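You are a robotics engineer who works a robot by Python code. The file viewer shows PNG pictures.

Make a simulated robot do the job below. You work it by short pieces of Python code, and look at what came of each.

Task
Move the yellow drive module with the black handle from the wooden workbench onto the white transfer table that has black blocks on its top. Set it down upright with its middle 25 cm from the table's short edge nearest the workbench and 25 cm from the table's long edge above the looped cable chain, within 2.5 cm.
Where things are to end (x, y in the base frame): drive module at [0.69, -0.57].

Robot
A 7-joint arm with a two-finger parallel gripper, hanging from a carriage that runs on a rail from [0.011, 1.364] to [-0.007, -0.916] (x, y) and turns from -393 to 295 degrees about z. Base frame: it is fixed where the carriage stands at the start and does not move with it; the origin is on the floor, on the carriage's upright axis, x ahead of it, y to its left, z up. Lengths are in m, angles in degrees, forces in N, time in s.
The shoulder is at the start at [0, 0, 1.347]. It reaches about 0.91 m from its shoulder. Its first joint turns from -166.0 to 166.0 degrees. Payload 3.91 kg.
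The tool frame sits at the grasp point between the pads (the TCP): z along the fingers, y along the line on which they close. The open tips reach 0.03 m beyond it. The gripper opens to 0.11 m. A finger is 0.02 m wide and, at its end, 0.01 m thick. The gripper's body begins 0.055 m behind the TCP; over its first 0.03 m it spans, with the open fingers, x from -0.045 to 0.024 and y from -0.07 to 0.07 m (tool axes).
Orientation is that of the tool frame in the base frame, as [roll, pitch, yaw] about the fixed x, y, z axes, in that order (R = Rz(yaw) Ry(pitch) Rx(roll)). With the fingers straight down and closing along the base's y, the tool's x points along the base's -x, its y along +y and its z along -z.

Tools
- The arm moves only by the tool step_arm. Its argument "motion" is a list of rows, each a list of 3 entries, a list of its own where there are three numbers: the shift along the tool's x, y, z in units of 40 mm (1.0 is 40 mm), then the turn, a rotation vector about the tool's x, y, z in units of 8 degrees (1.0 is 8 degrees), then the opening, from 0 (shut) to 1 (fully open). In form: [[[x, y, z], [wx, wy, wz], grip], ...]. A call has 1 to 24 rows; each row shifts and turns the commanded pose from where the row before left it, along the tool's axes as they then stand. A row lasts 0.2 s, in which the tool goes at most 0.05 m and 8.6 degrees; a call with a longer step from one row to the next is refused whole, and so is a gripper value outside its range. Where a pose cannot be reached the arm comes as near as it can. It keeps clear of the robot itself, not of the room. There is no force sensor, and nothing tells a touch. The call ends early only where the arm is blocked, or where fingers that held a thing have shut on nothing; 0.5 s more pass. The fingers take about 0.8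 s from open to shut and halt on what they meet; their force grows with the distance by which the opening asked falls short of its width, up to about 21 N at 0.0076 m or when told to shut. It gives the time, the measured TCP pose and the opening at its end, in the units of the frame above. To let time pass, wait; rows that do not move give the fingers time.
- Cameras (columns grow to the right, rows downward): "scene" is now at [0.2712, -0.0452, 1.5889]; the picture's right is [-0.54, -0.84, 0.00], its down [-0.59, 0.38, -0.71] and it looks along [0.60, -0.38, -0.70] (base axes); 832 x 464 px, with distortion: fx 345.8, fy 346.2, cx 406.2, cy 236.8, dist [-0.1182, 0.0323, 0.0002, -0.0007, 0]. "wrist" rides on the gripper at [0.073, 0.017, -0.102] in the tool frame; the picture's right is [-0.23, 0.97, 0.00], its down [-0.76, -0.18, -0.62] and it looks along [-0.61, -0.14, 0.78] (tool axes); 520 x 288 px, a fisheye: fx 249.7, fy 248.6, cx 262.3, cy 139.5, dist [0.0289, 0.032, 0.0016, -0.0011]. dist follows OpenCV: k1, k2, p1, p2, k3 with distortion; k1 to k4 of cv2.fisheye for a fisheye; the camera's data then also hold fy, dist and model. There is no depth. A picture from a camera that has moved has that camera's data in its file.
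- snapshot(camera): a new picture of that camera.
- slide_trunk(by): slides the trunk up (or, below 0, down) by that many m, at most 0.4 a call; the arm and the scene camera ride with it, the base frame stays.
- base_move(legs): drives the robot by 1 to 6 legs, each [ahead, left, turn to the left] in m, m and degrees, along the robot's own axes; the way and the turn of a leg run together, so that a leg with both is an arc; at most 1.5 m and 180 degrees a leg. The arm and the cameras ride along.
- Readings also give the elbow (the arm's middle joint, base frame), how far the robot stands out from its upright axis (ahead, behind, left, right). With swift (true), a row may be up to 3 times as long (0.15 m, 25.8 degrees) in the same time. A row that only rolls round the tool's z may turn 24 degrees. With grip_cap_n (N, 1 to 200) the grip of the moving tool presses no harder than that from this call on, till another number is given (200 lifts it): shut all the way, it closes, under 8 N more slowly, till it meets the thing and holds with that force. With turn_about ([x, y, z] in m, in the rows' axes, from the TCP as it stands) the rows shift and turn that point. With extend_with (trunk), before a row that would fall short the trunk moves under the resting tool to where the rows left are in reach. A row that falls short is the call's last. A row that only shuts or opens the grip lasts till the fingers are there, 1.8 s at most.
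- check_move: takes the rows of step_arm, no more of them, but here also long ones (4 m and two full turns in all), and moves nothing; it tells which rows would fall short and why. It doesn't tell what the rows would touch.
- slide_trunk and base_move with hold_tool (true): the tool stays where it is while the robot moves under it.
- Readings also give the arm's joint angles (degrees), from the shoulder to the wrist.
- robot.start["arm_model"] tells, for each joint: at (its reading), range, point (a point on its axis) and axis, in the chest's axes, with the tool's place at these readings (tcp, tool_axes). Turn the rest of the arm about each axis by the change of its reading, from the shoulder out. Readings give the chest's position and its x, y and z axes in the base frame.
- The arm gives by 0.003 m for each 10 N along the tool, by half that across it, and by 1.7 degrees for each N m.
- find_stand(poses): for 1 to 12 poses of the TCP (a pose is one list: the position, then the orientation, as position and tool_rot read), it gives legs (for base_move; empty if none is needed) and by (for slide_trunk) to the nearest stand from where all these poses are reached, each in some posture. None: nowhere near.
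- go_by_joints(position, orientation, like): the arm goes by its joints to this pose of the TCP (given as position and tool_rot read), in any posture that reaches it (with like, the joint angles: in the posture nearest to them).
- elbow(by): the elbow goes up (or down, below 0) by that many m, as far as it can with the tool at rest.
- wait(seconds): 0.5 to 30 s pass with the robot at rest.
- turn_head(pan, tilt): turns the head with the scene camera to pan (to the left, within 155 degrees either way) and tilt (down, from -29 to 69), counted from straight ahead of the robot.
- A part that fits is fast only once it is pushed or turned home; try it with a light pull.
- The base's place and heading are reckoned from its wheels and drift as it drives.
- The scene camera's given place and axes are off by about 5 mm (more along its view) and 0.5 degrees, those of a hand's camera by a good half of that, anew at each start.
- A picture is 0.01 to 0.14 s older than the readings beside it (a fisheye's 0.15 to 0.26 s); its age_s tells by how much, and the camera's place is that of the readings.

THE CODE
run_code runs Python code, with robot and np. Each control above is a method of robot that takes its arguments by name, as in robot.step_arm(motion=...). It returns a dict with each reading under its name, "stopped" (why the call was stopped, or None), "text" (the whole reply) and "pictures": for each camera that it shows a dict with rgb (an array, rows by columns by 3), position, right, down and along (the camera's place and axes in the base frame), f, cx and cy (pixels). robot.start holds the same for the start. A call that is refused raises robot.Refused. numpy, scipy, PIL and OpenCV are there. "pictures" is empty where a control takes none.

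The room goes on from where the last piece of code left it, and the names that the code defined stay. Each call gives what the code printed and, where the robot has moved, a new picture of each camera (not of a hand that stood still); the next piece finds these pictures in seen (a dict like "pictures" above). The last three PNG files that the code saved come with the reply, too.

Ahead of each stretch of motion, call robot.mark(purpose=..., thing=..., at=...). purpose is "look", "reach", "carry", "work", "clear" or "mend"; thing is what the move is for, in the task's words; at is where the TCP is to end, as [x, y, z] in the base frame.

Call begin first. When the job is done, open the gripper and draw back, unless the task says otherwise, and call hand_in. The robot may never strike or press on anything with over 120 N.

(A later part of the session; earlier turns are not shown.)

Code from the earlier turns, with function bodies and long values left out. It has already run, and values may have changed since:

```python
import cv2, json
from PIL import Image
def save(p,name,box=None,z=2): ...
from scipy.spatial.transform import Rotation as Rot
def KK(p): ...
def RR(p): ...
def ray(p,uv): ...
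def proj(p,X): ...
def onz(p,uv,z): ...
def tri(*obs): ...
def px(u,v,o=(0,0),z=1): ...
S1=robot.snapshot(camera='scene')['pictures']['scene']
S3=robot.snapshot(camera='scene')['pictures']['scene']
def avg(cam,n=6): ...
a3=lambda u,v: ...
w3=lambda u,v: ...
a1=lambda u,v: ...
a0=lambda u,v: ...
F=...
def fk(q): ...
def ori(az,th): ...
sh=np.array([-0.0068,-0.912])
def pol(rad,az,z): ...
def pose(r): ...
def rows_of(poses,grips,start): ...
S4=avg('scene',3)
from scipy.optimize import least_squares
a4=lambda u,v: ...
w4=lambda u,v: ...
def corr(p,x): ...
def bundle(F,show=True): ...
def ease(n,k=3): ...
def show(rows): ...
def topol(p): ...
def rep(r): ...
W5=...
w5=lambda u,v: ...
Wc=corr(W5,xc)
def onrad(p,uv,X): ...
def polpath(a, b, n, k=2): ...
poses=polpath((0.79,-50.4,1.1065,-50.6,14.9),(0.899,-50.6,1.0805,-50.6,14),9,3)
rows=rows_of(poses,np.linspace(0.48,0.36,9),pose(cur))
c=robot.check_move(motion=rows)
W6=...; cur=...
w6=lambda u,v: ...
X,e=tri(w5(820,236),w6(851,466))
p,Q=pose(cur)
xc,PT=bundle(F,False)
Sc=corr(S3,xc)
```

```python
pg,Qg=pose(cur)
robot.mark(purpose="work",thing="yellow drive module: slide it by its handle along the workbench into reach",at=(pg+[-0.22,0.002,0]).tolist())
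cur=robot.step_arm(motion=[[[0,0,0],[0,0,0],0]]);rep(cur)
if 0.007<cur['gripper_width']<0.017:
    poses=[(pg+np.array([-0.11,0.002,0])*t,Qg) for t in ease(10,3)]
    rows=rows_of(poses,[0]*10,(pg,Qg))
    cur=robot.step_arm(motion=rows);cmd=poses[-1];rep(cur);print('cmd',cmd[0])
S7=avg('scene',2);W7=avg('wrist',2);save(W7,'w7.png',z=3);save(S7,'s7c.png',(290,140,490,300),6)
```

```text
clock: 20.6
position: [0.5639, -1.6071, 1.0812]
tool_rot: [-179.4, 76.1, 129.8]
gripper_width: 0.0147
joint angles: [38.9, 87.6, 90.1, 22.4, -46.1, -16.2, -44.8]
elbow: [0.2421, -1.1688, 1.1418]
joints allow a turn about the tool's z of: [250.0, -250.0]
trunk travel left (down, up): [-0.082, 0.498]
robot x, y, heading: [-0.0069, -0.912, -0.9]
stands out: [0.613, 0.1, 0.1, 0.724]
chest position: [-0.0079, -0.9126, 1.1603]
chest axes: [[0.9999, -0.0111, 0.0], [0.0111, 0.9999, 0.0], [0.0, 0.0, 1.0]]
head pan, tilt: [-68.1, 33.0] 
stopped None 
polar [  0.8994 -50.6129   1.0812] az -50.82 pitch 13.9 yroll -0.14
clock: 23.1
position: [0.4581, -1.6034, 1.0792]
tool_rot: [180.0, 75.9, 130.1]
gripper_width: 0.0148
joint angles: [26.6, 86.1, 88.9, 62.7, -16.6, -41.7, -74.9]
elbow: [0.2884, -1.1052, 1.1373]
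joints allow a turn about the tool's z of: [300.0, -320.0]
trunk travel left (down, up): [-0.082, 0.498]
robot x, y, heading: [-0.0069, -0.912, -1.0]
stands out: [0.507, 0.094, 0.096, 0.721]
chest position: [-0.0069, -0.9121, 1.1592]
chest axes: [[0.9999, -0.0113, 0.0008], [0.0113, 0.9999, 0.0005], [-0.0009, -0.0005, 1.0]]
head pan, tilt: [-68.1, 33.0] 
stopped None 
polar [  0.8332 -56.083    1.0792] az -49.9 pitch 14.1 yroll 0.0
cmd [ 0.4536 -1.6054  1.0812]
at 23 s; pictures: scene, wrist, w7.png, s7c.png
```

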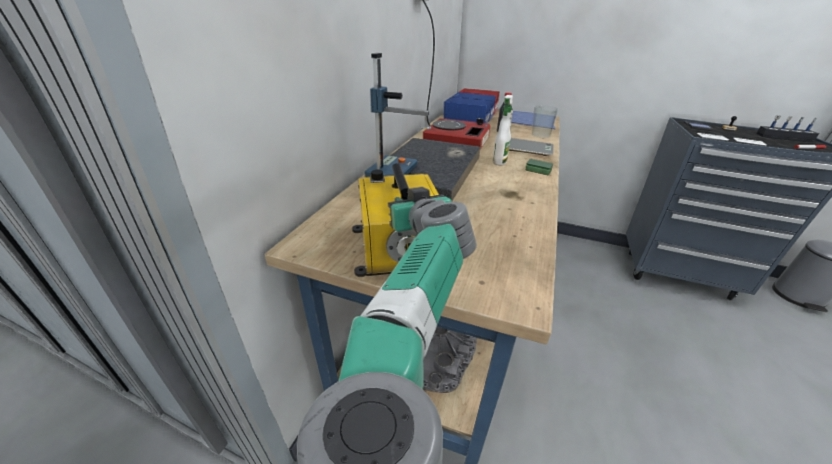

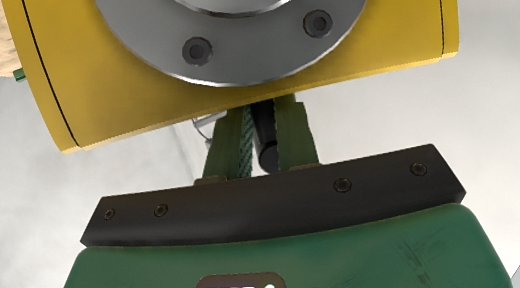

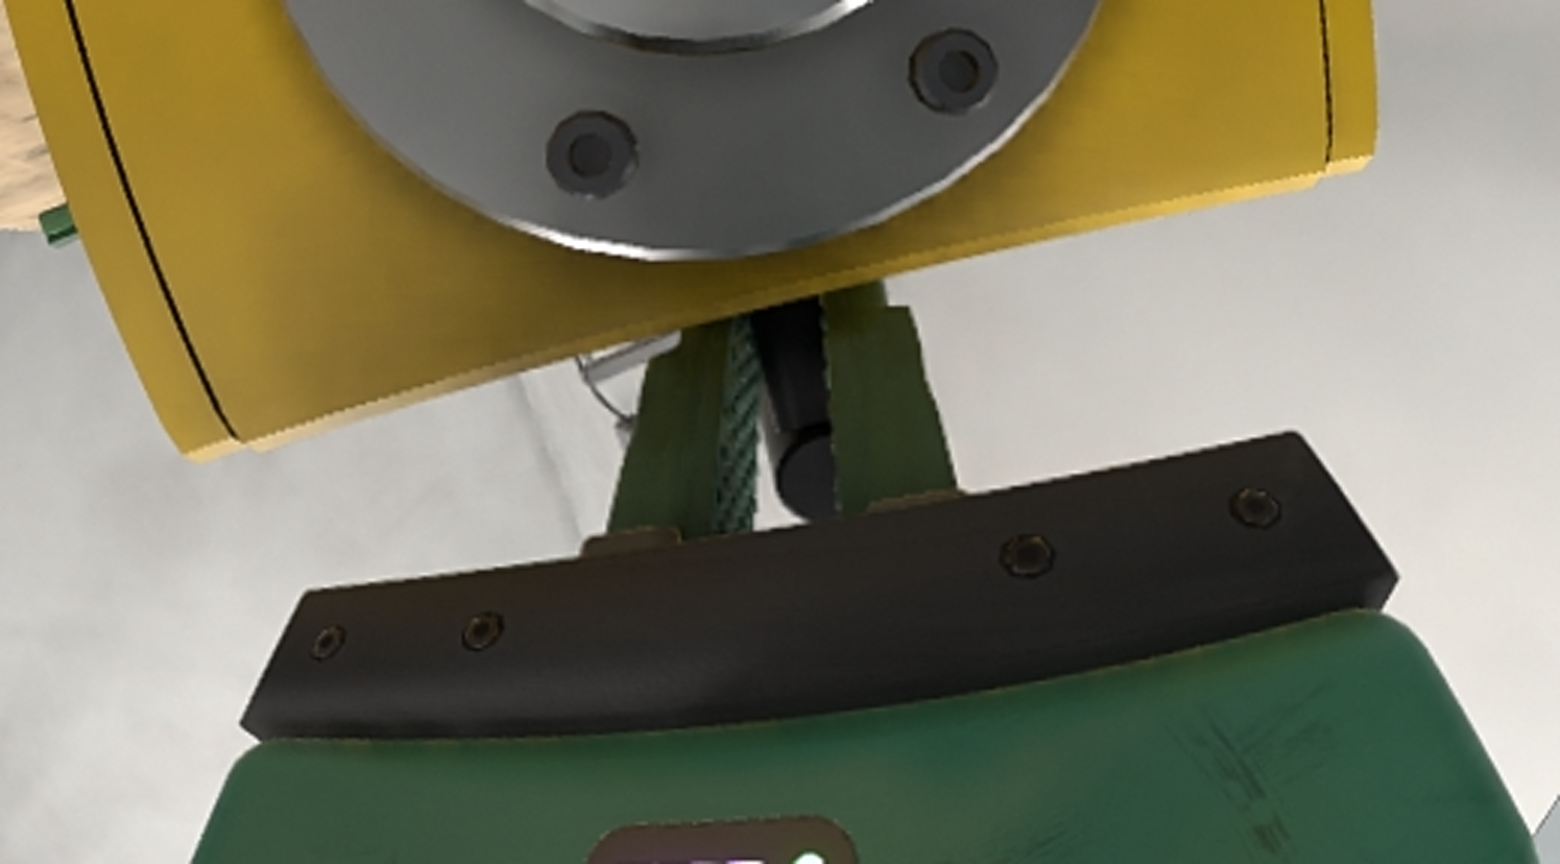

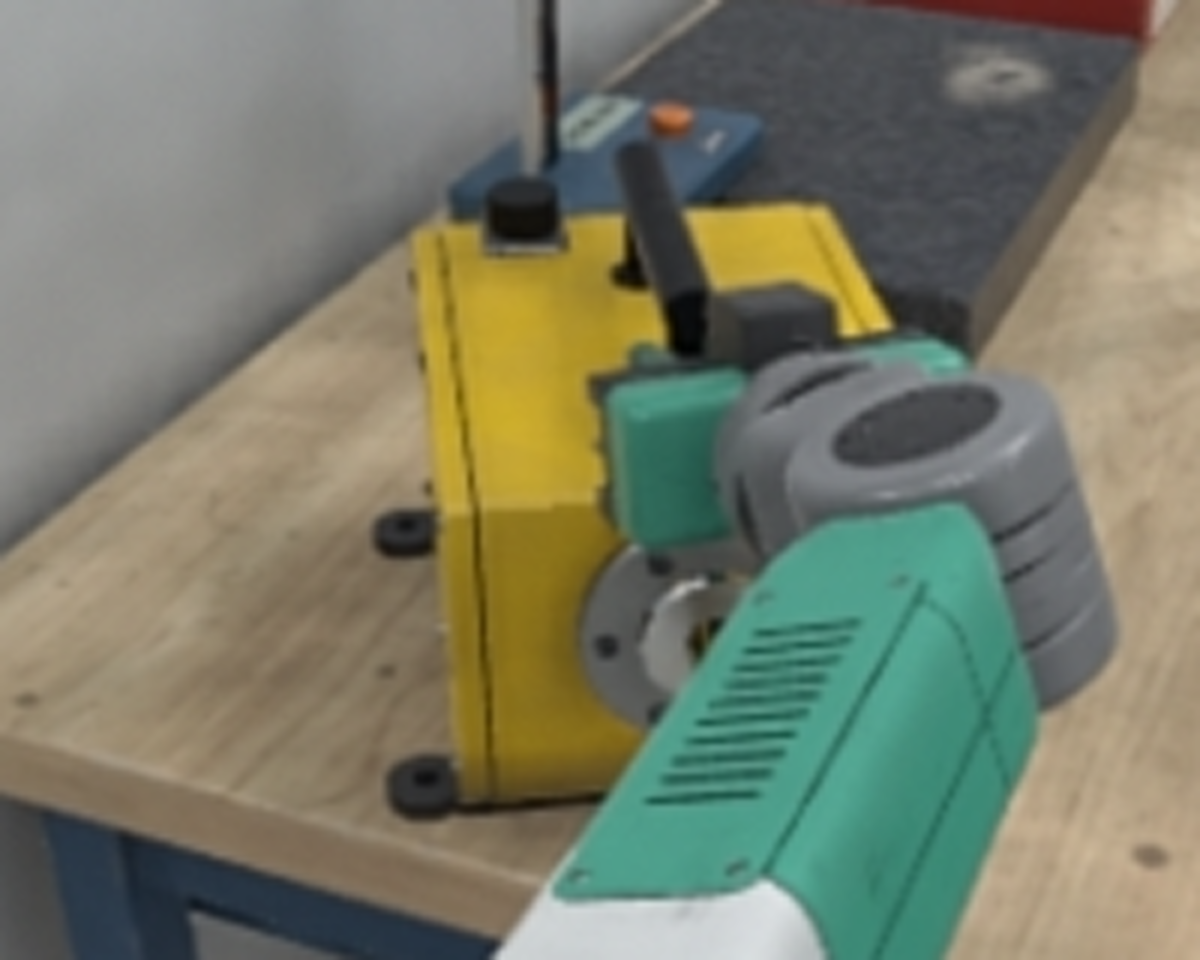

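```python
Sc=corr(S7,xc);c7=lambda u,v:px(u,v,(290,140),6)
fl=onz(Sc,c7(426,778),0.907);rl=onz(Sc,c7(407,525),0.907)
print(fl,rl,np.linalg.norm(rl-fl),np.degrees(np.arctan2(*(rl-fl)[[1,0]])))
print('edge',onz(Sc,c7(0,735),0.897),onz(Sc,c7(530,880),0.897))
h=np.arctan2(*(rl-fl)[[1,0]]);fv=np.array([np.cos(h),np.sin(h),0]);lv=np.array([-fv[1],fv[0],0])
p,Q=pose(cur);post=p+Q.apply([0,0,0.014]);print('post',post)
for n,uv,z in [('FL',(443,512),1.053),('RL',(413,230),1.055),('RR',(828,205),1.055),('postF',(636,274),1.06),('barF',(636,155),1.102),('fl',(426,778),.907),('rl',(407,525),.907)]:
    X=onz(Sc,c7(*uv),z);print(n,X,((X-post)@fv).round(4),((X-post)@lv).round(4))
h0=np.radians(-84.3);f0=np.array([np.cos(h0),np.sin(h0),0]);l0=np.array([-f0[1],f0[0],0])
for n,(pp,uv),z in [('FL',a3(130,553),1.053),('FR',a3(678,655),1.053),('RR',a3(872,240),1.055),('RL',a3(402,173),1.055),('RR4',a4(962,205),1.055),('RL4',a4(443,152),1.055)]:
    X=onz(corr(pp,xc),uv,z)-PT['postN'];print(n,(X@f0).round(4),(X@l0).round(4))
for k in ('footN','footF','scr1','scr2','shaft','postF','barN','barF','seamR','seamL','b1','b5'):
    X=PT[k]-PT['postN'];print(k,(X@f0).round(4),(X@l0).round(4),PT[k][2].round(4))
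```

```text
[ 0.5561 -1.5607  0.907 ] [ 0.6524 -1.7257  0.907 ] 0.19105094445193077 -59.728051549117694
edge [ 0.7392 -1.5304  0.897 ] [ 0.4982 -1.5318  0.897 ]
post [ 0.4668 -1.6138  1.0758]
FL [ 0.5223 -1.5292  1.053 ] -0.0451 0.0905
RL [ 0.6407 -1.7305  1.055 ] 0.1884 0.0913
RR [ 0.4843 -1.8232  1.055 ] 0.1896 -0.0905
postF [ 0.53   -1.7141  1.06  ] 0.1185 0.004
barF [ 0.5385 -1.7353  1.102 ] 0.141 0.0006
fl [ 0.5561 -1.5607  0.907 ] -0.0008 0.1038
rl [ 0.6524 -1.7257  0.907 ] 0.1902 0.1038
FL -0.0505 0.0875
FR -0.0478 -0.0906
RR 0.1867 -0.0916
RL 0.1825 0.0904
RR4 0.1871 -0.0901
RL4 0.1823 0.0919
footN -0.0062 -0.104 0.9076
footF 0.1852 -0.1035 0.9066
scr1 -0.038 -0.0909 1.0434
scr2 0.0787 -0.091 1.045
shaft -0.0913 0.0003 1.0001
postF 0.1138 -0.0017 1.0603
barN -0.0084 0.0012 1.1014
barF 0.1225 -0.0011 1.1052
seamR -0.0523 -0.0801 1.0569
seamL -0.0486 0.0796 1.0523
b1 -0.0613 0.0181 1.0322
b5 -0.0612 -0.0183 1.0322
at 23 s; pictures: none, as the robot has not moved
```

```python
poses=[(cmd[0]+np.array([-0.15,-0.010,0])*t,Qg) for t in ease(12,3)]
rows=rows_of(poses,[0]*12,cmd)
c=robot.check_move(motion=rows);print(c['text'])
robot.mark(purpose="work",thing="yellow drive module: slide it by its handle along the workbench into reach",at=poses[-1][0].tolist())
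cur=robot.step_arm(motion=rows);cmd=poses[-1];rep(cur);print('cmd',cmd[0])
S8=avg('scene',3);W8=avg('wrist',2);save(W8,'w8.png',z=3);save(S8,'s8c.png',(350,140,560,320),6)
```

```text
every row is in reach
clock: 26.0
position: [0.3075, -1.6157, 1.0788]
tool_rot: [179.9, 75.7, 130.1]
gripper_width: 0.0147
joint angles: [31.1, 85.0, 88.8, 80.5, -11.1, -63.2, -82.3]
elbow: [0.273, -1.1301, 1.131]
joints allow a turn about the tool's z of: [120.0, -340.0]
trunk travel left (down, up): [-0.082, 0.498]
robot x, y, heading: [-0.0069, -0.912, -0.9]
stands out: [0.358, 0.096, 0.098, 0.735]
chest position: [-0.006, -0.9117, 1.1608]
chest axes: [[0.9999, -0.0113, 0.0009], [0.0113, 0.9999, 0.0006], [-0.0009, -0.0006, 1.0]]
head pan, tilt: [-68.1, 33.0] 
stopped None 
polar [  0.7707 -65.9326   1.0788] az -49.8 pitch 14.3 yroll 0.02
cmd [ 0.3036 -1.6154  1.0812]
at 26 s; pictures: scene, wrist, w8.png, s8c.png
```

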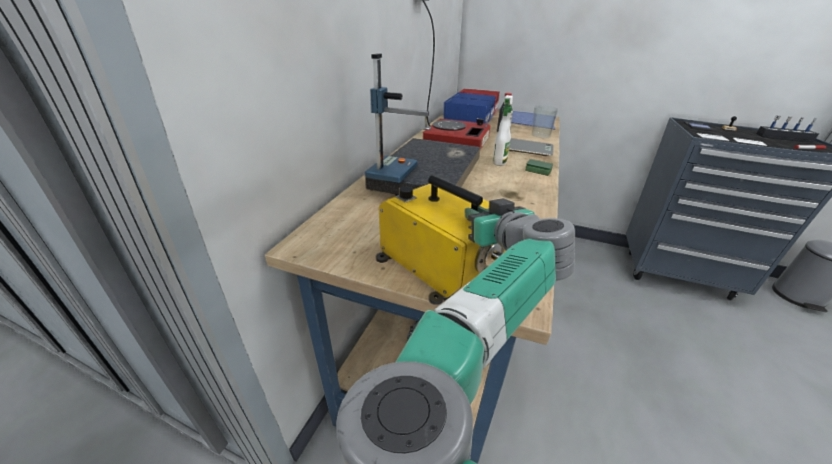

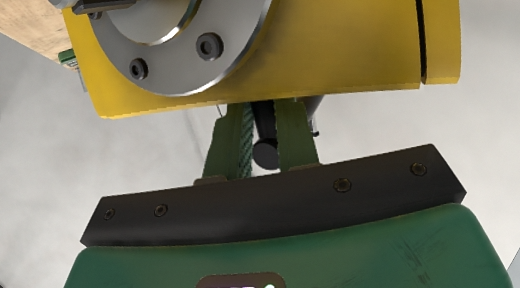

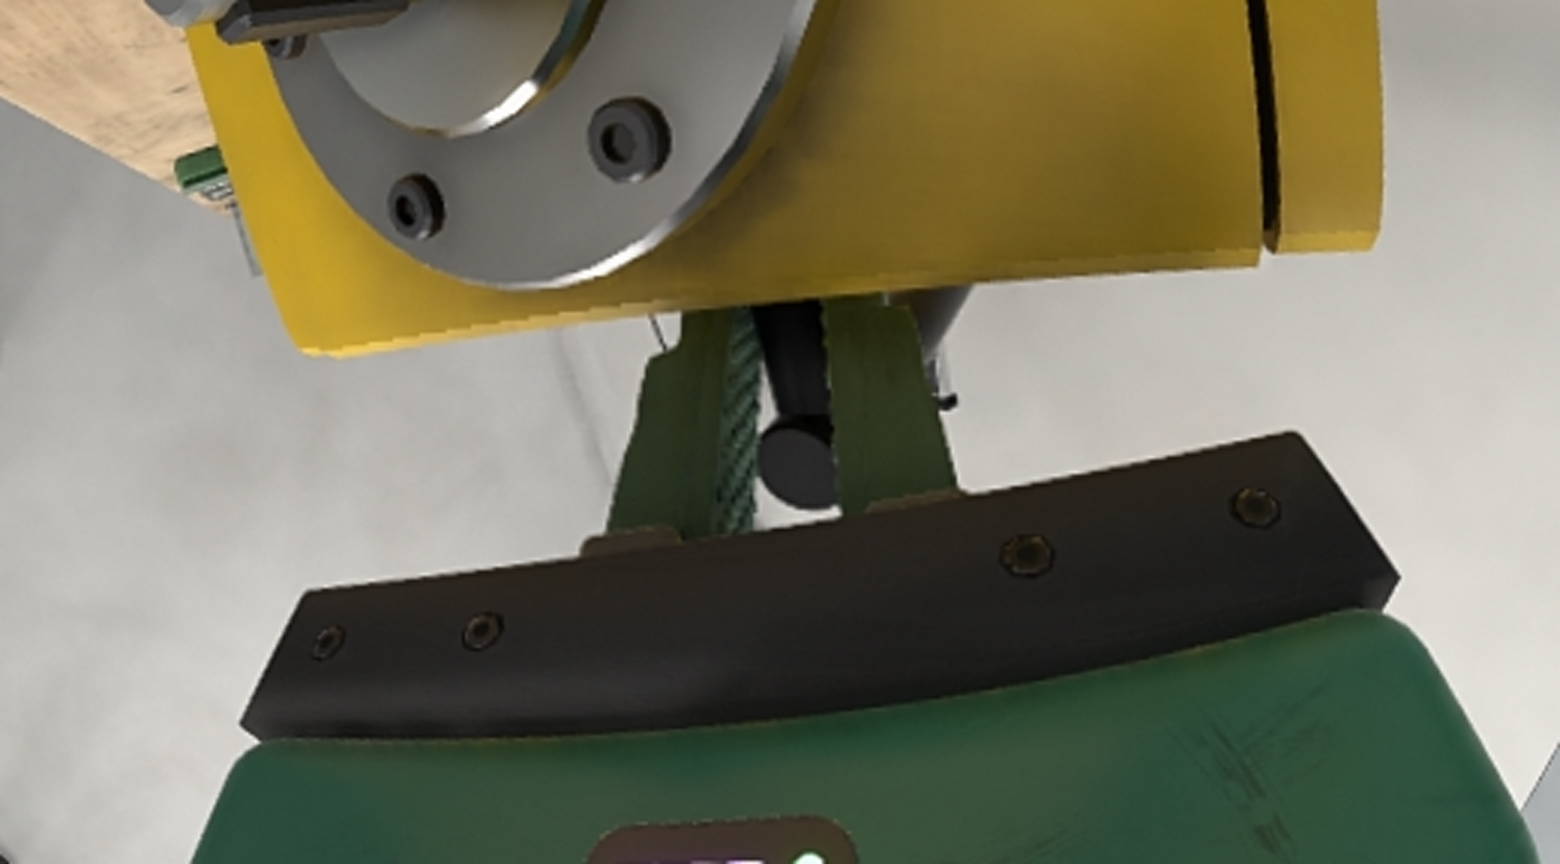

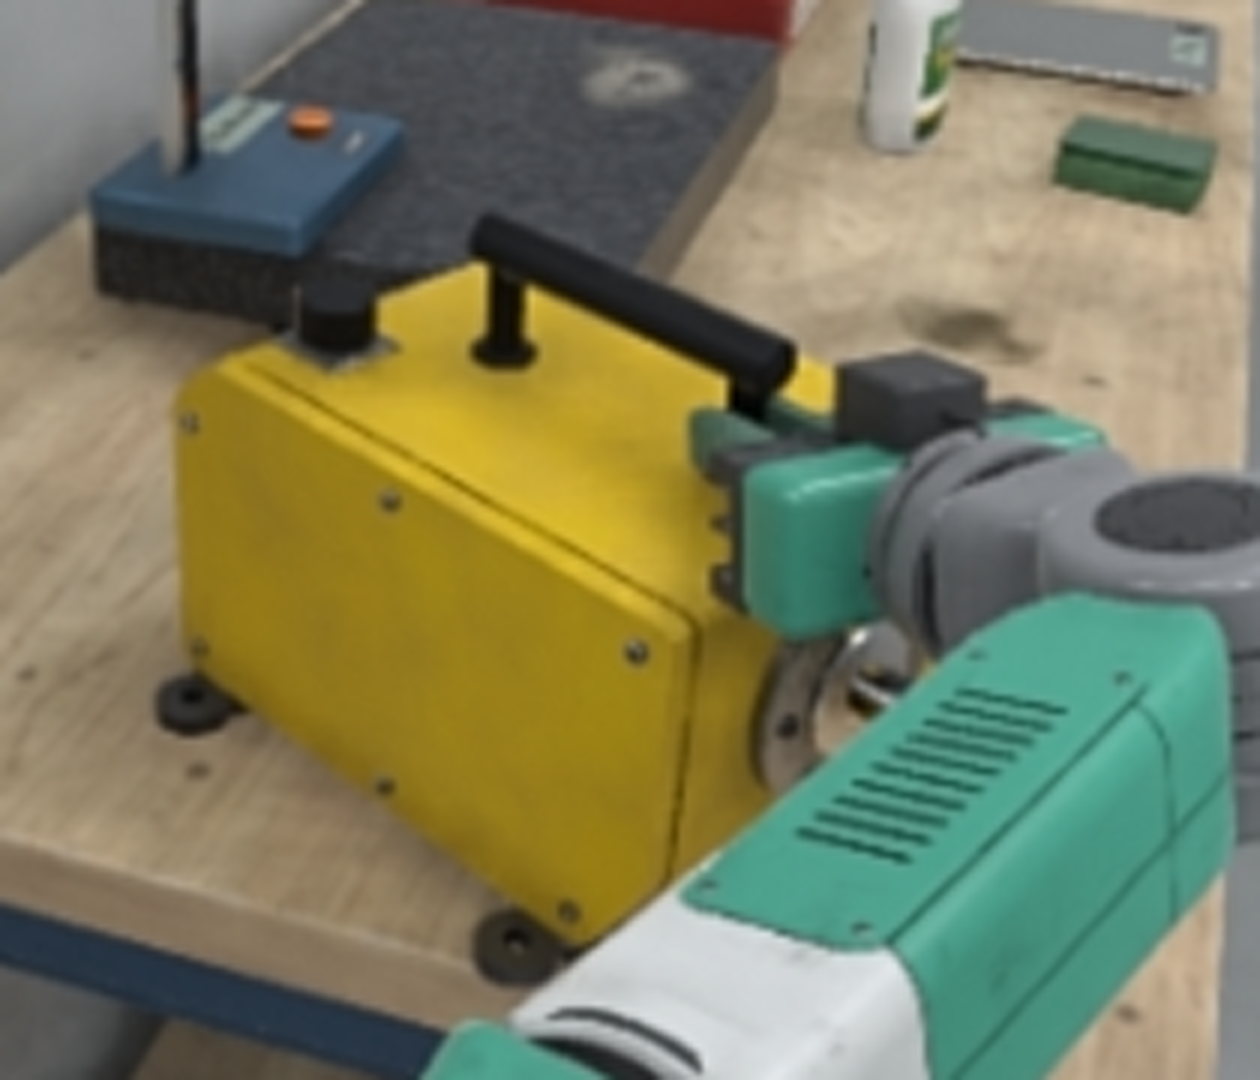

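```python
M={'fl':(-0.006,0.104,0.907),'rl':(0.185,0.104,0.907),'fr':(-0.006,-0.104,0.907),'rr':(0.185,-0.104,0.907),'postN':(0,0,1.059),'postF':(0.114,0,1.06),
'sl1':(-0.038,0.091,1.044),'sl2':(0.079,0.091,1.044),'sr1':(-0.038,-0.091,1.044),'sr2':(0.079,-0.091,1.044),'b1':(-0.0613,0.0182,1.0322),'b5':(-0.0613,-0.0182,1.0322),'barN':(-0.0084,0,1.1014),'shaft':(-0.091,0,1.0)}
def mw(v,m): return Rot.from_rotvec([0,0,v[2]]).apply(np.array(m))+[v[0],v[1],v[3]]
def fitmod(obs,v0):
    so=least_squares(lambda v:np.concatenate([(proj(corr(p,xc),mw(v,M[k]))[0]-uv)/sg for k,p,uv,sg in obs]),v0)
    print('fit',so.x[:2],np.degrees(so.x[2]).round(2),so.x[3].round(4),'res',so.fun.round(1));return so.x
c8=lambda u,v:px(u,v,(350,140),6)
obs=[('fl',S8,c8(516,937),.7),('rl',S8,c8(195,694),.7),('postF',S8,c8(504,350),.7),('sl1',S8,c8(636,651),.7),('sl2',S8,c8(390,499),.7),('barN',S8,c8(777,368),1),
('b1',W8,px(617,142,z=3),2),('b5',W8,px(404,208,z=3),2),('barN',W8,px(802,463,z=3),2)]
mv=fitmod(obs,[0.317,-1.626,-0.55,0])
hd=mv[2];bv=np.array([np.cos(hd),np.sin(hd),0]);G=mw(mv,(0.068,0,1.1014));print('G',G,np.array(topol(G)))
def gori(az,th):
    z=ori(az,th).apply([0,0,1]);y=np.cross(bv,z);y/=np.linalg.norm(y)
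    if y@np.array([-bv[1],bv[0],0])<0:y=-y
    return Rot.from_matrix(np.stack([np.cross(y,z),y,z],1))
def box(x,y,z,n=7): return np.array(np.meshgrid(np.linspace(*x,n),np.linspace(*y,2*n+1),np.linspace(*z,n))).reshape(3,-1).T
Rc=np.array([[-0.23,0.97,0],[-0.76,-0.18,-0.62],[-0.61,-0.14,0.78]]).T
def hand(w):
    return {'fL':box((-.01,.01),(w/2,w/2+.011),(-.055,.03),9),'fR':box((-.01,.01),(-w/2-.011,-w/2),(-.055,.03),9),'rail':box((-.045,.024),(-.07,.07),(-.085,-.055)),'green':box((-.03,.026),(-.075,.075),(-.11,-.075)),
     'cam':box((-.023,.023),(-.023,.023),(-.028,.002))@Rc.T+[.073,.017,-.102]}
def clear(p,Q,w,v):
    out={}
    for k,pts in hand(w).items():
        X=Rot.from_rotvec([0,0,-v[2]]).apply(Q.apply(pts)+p-[v[0],v[1],v[3]])
        def bx(lo,hi):
            d=np.maximum(np.array(lo)-X,X-np.array(hi));return (np.linalg.norm(np.maximum(d,0),axis=1)+np.minimum(d.max(1),0)).min()
        def seg(a,b,r):
            a=np.array(a);b=np.array(b);L=np.linalg.norm(b-a);u=(b-a)/L;t=(X-a)@u;rad=np.linalg.norm(X-a-np.outer(t,u),axis=1)-r;ax=np.abs(t-L/2)-L/2
            d=np.stack([rad,ax],1);return (np.linalg.norm(np.maximum(d,0),axis=1)+np.minimum(d.max(1),0)).min()
        out[k]=(int(1000*min(bx((-.052,-.091,.9),(.21,.091,1.057)),seg((-.092,0,1),(-.05,0,1),.011),seg((-.066,0,1),(-.05,0,1),.047))),int(1000*min(seg((-.009,0,1.1014),(.123,0,1.1014),.0102),seg((0,0,1.05),(0,0,1.1),.007),seg((.114,0,1.05),(.114,0,1.1),.007))))
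    return out
for az,th in [(-40,30),(-45,35),(-50,35),(-50,40),(-55,35),(-55,40),(-60,35),(-60,40),(-63,45),(-65,30),(-70,30),(-70,35),(-80,30),(-80,35)]:
    Q=gori(az,th);z=Q.apply([0,0,1]);P=G+0.003*z;wr=P-0.205*z
    print(az,th,'wrist r %.3f z %.3f'%(topol(wr)[0],wr[2]),'gamma %.0f phi %.0f'%(np.degrees(np.arccos(z@bv)),np.degrees(np.arcsin(Q.apply([0,1,0])[2]))),clear(P,Q,0.036,mv))
```

```text
fit [ 0.3222 -1.6317] -28.56 0.0017 res [-0.7  0.6 -1.2  0.1  1.6 -0.5  0.5 -0.8 -0.   0.  -0.4 -0.6 -0.5 -0.6
  0.4 -0.3  0.2  0.9]
G [ 0.382  -1.6642  1.1031] [  0.8467 -62.6674   1.1031]
-40 30 wrist r 0.689 z 1.204 gamma 32 phi -19 {'fL': (10, 7), 'fR': (25, 7), 'rail': (28, -3), 'green': (35, 5), 'cam': (3, 43)}
-45 35 wrist r 0.691 z 1.219 gamma 38 phi -22 {'fL': (7, 7), 'fR': (24, 7), 'rail': (30, 3), 'green': (38, 13), 'cam': (14, 44)}
-50 35 wrist r 0.686 z 1.219 gamma 40 phi -28 {'fL': (5, 7), 'fR': (27, 7), 'rail': (25, 5), 'green': (33, 16), 'cam': (15, 44)}
-50 40 wrist r 0.697 z 1.233 gamma 45 phi -24 {'fL': (5, 7), 'fR': (23, 7), 'rail': (34, 9), 'green': (43, 21), 'cam': (25, 44)}
-55 35 wrist r 0.683 z 1.219 gamma 43 phi -32 {'fL': (3, 7), 'fR': (28, 7), 'rail': (21, 7), 'green': (29, 19), 'cam': (16, 44)}
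-55 40 wrist r 0.694 z 1.233 gamma 47 phi -28 {'fL': (3, 7), 'fR': (25, 7), 'rail': (30, 11), 'green': (39, 24), 'cam': (26, 44)}
-60 35 wrist r 0.681 z 1.219 gamma 46 phi -37 {'fL': (2, 7), 'fR': (30, 7), 'rail': (18, 10), 'green': (26, 23), 'cam': (19, 44)}
-60 40 wrist r 0.692 z 1.233 gamma 49 phi -32 {'fL': (2, 7), 'fR': (27, 7), 'rail': (27, 13), 'green': (36, 27), 'cam': (28, 45)}
-63 45 wrist r 0.704 z 1.246 gamma 54 phi -29 {'fL': (1, 7), 'fR': (24, 7), 'rail': (34, 18), 'green': (45, 33), 'cam': (39, 45)}
-65 30 wrist r 0.672 z 1.204 gamma 46 phi -46 {'fL': (2, 7), 'fR': (35, 7), 'rail': (8, 10), 'green': (13, 23), 'cam': (14, 44)}
-70 30 wrist r 0.674 z 1.204 gamma 50 phi -49 {'fL': (1, 7), 'fR': (37, 7), 'rail': (7, 13), 'green': (12, 27), 'cam': (17, 45)}
-70 35 wrist r 0.683 z 1.219 gamma 52 phi -43 {'fL': (1, 7), 'fR': (33, 7), 'rail': (15, 16), 'green': (22, 30), 'cam': (24, 45)}
-80 30 wrist r 0.682 z 1.204 gamma 57 phi -54 {'fL': (1, 7), 'fR': (39, 7), 'rail': (6, 20), 'green': (11, 36), 'cam': (24, 46)}
-80 35 wrist r 0.691 z 1.219 gamma 59 phi -48 {'fL': (0, 7), 'fR': (35, 7), 'rail': (13, 22), 'green': (20, 38), 'cam': (31, 47)}
at 26 s; pictures: none, as the robot has not moved
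```

```python
from scipy.spatial.transform import Slerp
Q2=gori(-51,37);P2=G+0.001*Q2.apply([0,0,1])
p0,Q0=cmd
sl=Slerp([0,1],Rot.concatenate([Q0,Q2]))
def bez(P,t):
    P=[np.array(a,float) for a in P]
    while len(P)>1:P=[a+(b-a)*t for a,b in zip(P,P[1:])]
    return P[0]
ctrl=[p0,p0+[0.003,-0.002,0.045],P2-0.035*bv-0.02*Q2.apply([0,0,1])+[0,0,0.008],P2]
T=ease(11,2);poses=[(bez(ctrl,t),sl(t)) for t in T];ws=0.054-0.018*T**2
for (p,Q),w in zip(poses,ws):
    wr=p-0.205*Q.apply([0,0,1]);print(p,round(np.linalg.norm(wr-[*sh,1.16]),3),round(w,3),clear(p,Q,w,mv))
print(clear(p0,Q0,0.054,mv))
rows=[[[0,0,0],[0,0,0],0.49]]+rows_of(poses,ws/0.11,cmd);show(rows)
print(robot.check_move(motion=rows)['text'])
```

```text
[ 0.3041 -1.6157  1.086 ] 0.581 0.054 {'fL': (9, 14), 'fR': (10, 20), 'rail': (16, 61), 'green': (29, 81), 'cam': (46, 127)}
[ 0.3058 -1.6167  1.0944] 0.585 0.054 {'fL': (15, 11), 'fR': (19, 17), 'rail': (24, 61), 'green': (34, 81), 'cam': (49, 125)}
[ 0.3101 -1.6191  1.1043] 0.592 0.053 {'fL': (21, 10), 'fR': (29, 14), 'rail': (32, 59), 'green': (41, 79), 'cam': (54, 122)}
[ 0.3163 -1.6226  1.1112] 0.601 0.052 {'fL': (25, 10), 'fR': (36, 13), 'rail': (38, 55), 'green': (45, 75), 'cam': (54, 117)}
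[ 0.3243 -1.6272  1.1152] 0.612 0.05 {'fL': (27, 9), 'fR': (41, 12), 'rail': (41, 49), 'green': (47, 68), 'cam': (50, 111)}
[ 0.3338 -1.6329  1.1167] 0.625 0.048 {'fL': (26, 8), 'fR': (42, 12), 'rail': (42, 40), 'green': (48, 60), 'cam': (45, 101)}
[ 0.3446 -1.6395  1.1159] 0.64 0.046 {'fL': (23, 7), 'fR': (41, 12), 'rail': (41, 30), 'green': (48, 50), 'cam': (39, 89)}
[ 0.3564 -1.647   1.1131] 0.656 0.043 {'fL': (18, 7), 'fR': (38, 11), 'rail': (39, 18), 'green': (46, 38), 'cam': (31, 76)}
[ 0.3691 -1.6555  1.1085] 0.673 0.04 {'fL': (12, 7), 'fR': (33, 10), 'rail': (34, 12), 'green': (42, 26), 'cam': (24, 62)}
[ 0.378  -1.6616  1.1046] 0.685 0.037 {'fL': (8, 7), 'fR': (29, 8), 'rail': (31, 9), 'green': (39, 21), 'cam': (21, 51)}
[ 0.3825 -1.6648  1.1025] 0.691 0.036 {'fL': (6, 7), 'fR': (27, 7), 'rail': (29, 8), 'green': (37, 20), 'cam': (20, 46)}
{'fL': (5, 15), 'fR': (5, 22), 'rail': (12, 60), 'green': (26, 80), 'cam': (46, 128)}
12 rows; max step 0.01592890621451787 max turn 4.546606992600589
every row is in reach
at 26 s; pictures: scene, wrist
```

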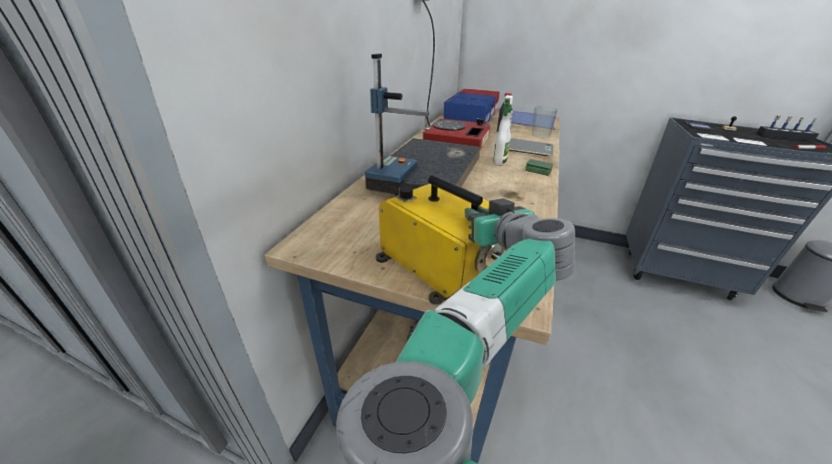

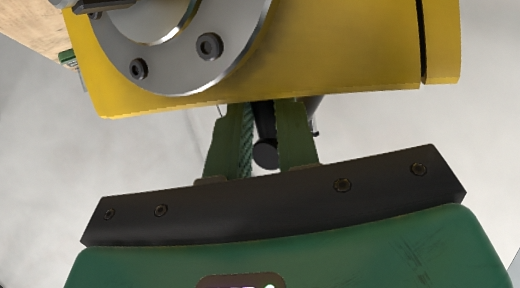

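```python
robot.mark(purpose="reach",thing="middle of the drive module's black handle",at=P2.tolist())
cur=robot.step_arm(motion=rows);cmd=poses[-1];rep(cur);print('cmd',cmd[0])
S9=avg('scene',3);W9=avg('wrist',2);save(W9,'w9.png',z=3);save(S9,'s9c.png',(350,120,560,320),6)
for k in ('postN','postF','barN'): print(k,proj(corr(W9,xc),mw(mv,M[k]))*3+1)
```

```text
clock: 29.1
position: [0.3819, -1.6658, 1.1006]
tool_rot: [-143.6, 41.3, 177.4]
gripper_width: 0.0359
joint angles: [49.6, 89.4, 68.3, 33.2, -42.0, -56.3, -71.1]
elbow: [0.1918, -1.2096, 1.1716]
joints allow a turn about the tool's z of: [250.0, -110.0]
trunk travel left (down, up): [-0.082, 0.498]
robot x, y, heading: [-0.0069, -0.912, -0.9]
stands out: [0.432, 0.1, 0.1, 0.79]
chest position: [-0.0076, -0.9134, 1.1608]
chest axes: [[0.9999, -0.0111, -0.0001], [0.0111, 0.9999, -0.0002], [0.0001, 0.0002, 1.0]]
head pan, tilt: [-68.1, 33.0] 
stopped None 
polar [  0.8481 -62.7219   1.1006] az -50.76 pitch 37.21 yroll -26.48
cmd [ 0.3825 -1.6648  1.1025]
postN [[811.6048 -92.3919]]
postF [[869.2552 249.8122]]
barN [[625.8667 311.0002]]
at 29 s; pictures: scene, wrist, w9.png, s9c.png
```

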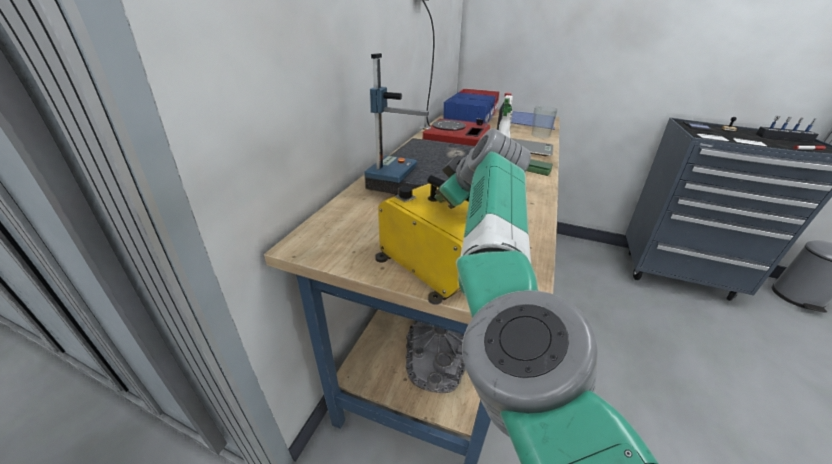

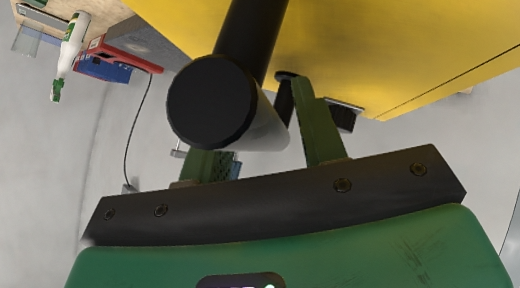

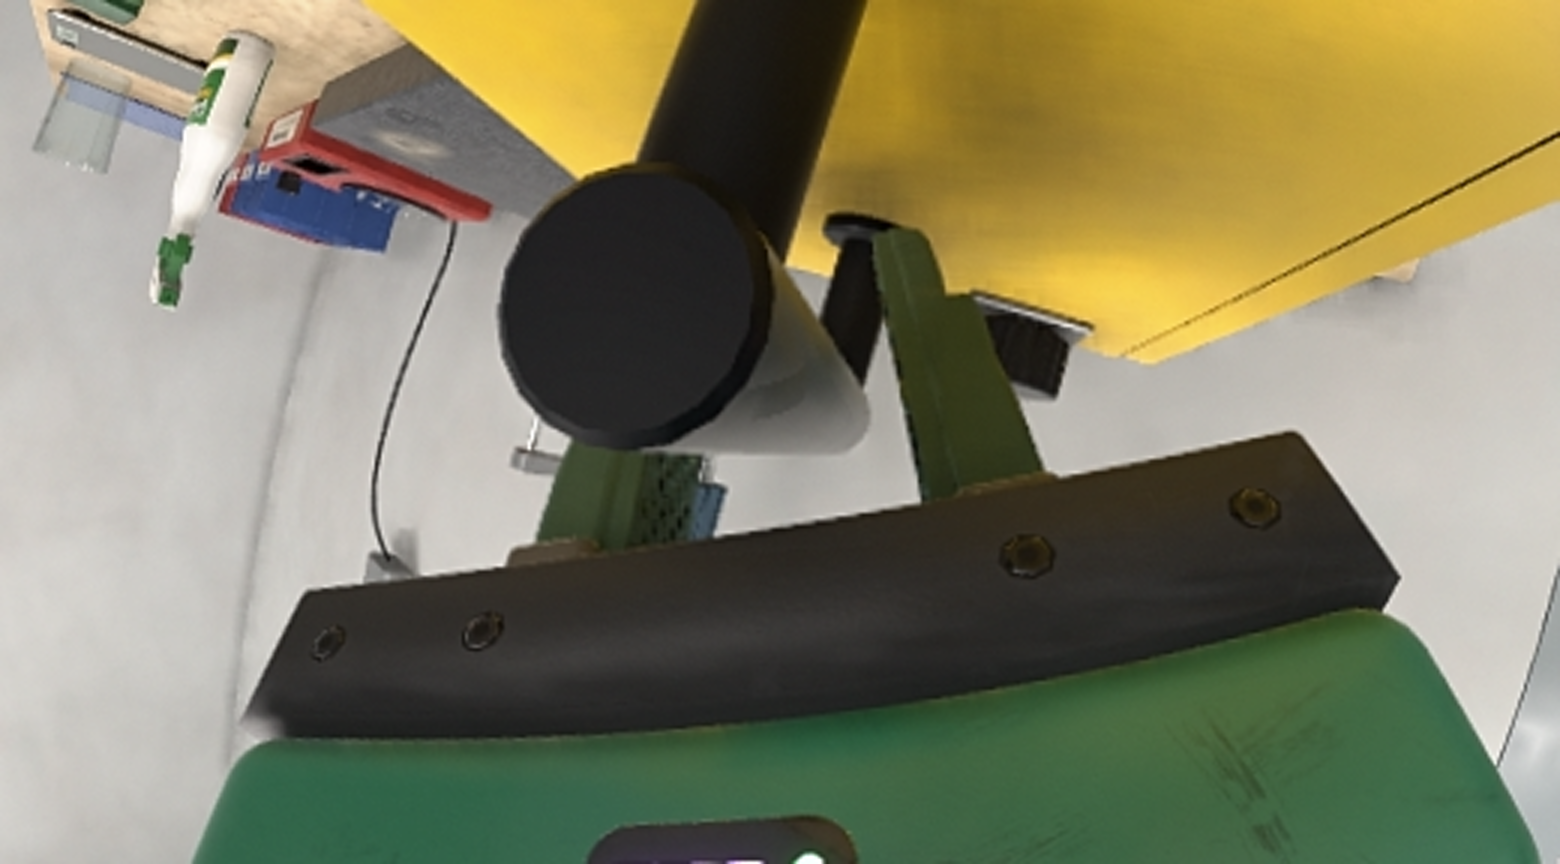

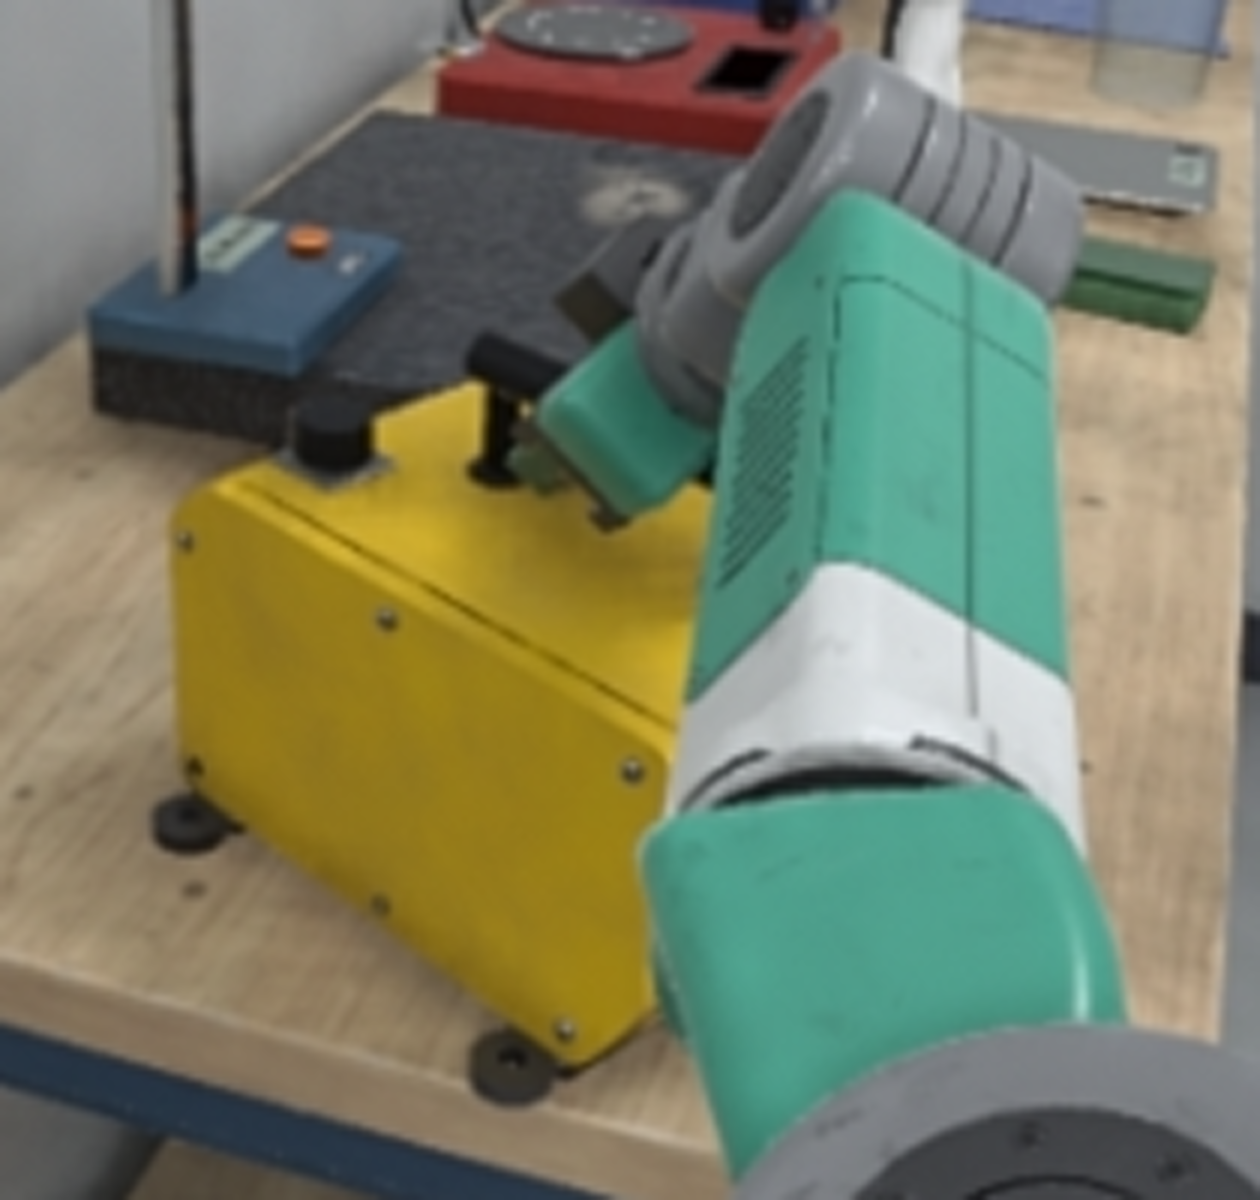

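```python
cur=robot.step_arm(motion=[[[0,0,0],[0,0,0],0]]);rep(cur);grasp=cur
W10=avg('wrist',2)
if 0.015<cur['gripper_width']<0.026:
    robot.mark(purpose="carry",thing="yellow drive module to the white transfer table",at=[0.69,-0.57,1.30])
    cur=robot.slide_trunk(by=0.03);rep(cur)
S11=avg('scene',3);W11=avg('wrist',2)
Image.fromarray(cv2.resize(np.vstack([W10['rgb'],W11['rgb']]),None,fx=2,fy=2,interpolation=cv2.INTER_CUBIC)).save('w11.png');save(S11,'s11c.png',(350,120,560,320),6)
```

```text
clock: 29.7
position: [0.3822, -1.6655, 1.1004]
tool_rot: [-143.6, 41.3, 177.4]
gripper_width: 0.0206
joint angles: [49.6, 89.4, 68.3, 33.2, -42.0, -56.3, -71.2]
elbow: [0.1918, -1.2096, 1.1716]
joints allow a turn about the tool's z of: [250.0, -110.0]
trunk travel left (down, up): [-0.082, 0.498]
robot x, y, heading: [-0.0069, -0.912, -0.9]
stands out: [0.429, 0.1, 0.1, 0.784]
chest position: [-0.0075, -0.9133, 1.1608]
chest axes: [[0.9999, -0.0112, 0.0], [0.0112, 0.9999, -0.0001], [0.0, 0.0001, 1.0]]
head pan, tilt: [-68.1, 33.0] 
stopped None 
polar [  0.848  -62.6946   1.1004] az -50.76 pitch 37.21 yroll -26.48
clock: 30.8
position: [0.3833, -1.6633, 1.1202]
tool_rot: [-144.8, 40.5, 176.8]
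gripper_width: 0.0205
joint angles: [50.0, 89.5, 69.5, 31.6, -43.8, -55.9, -70.6]
elbow: [0.1932, -1.2083, 1.202]
trunk travel left (down, up): [-0.112, 0.468]
robot x, y, heading: [-0.0069, -0.912, -0.9]
stands out: [0.43, 0.101, 0.102, 0.78]
chest position: [-0.0089, -0.9097, 1.1896]
chest axes: [[0.9999, -0.0109, -0.001], [0.0109, 0.9999, 0.0025], [0.001, -0.0025, 1.0]]
head pan, tilt: [-68.1, 33.0] 
stopped None 
polar [  0.8465 -62.5602   1.1202] az -50.57 pitch 38.42 yroll -26.0
at 31 s; pictures: scene, wrist, w11.png, s11c.png
```

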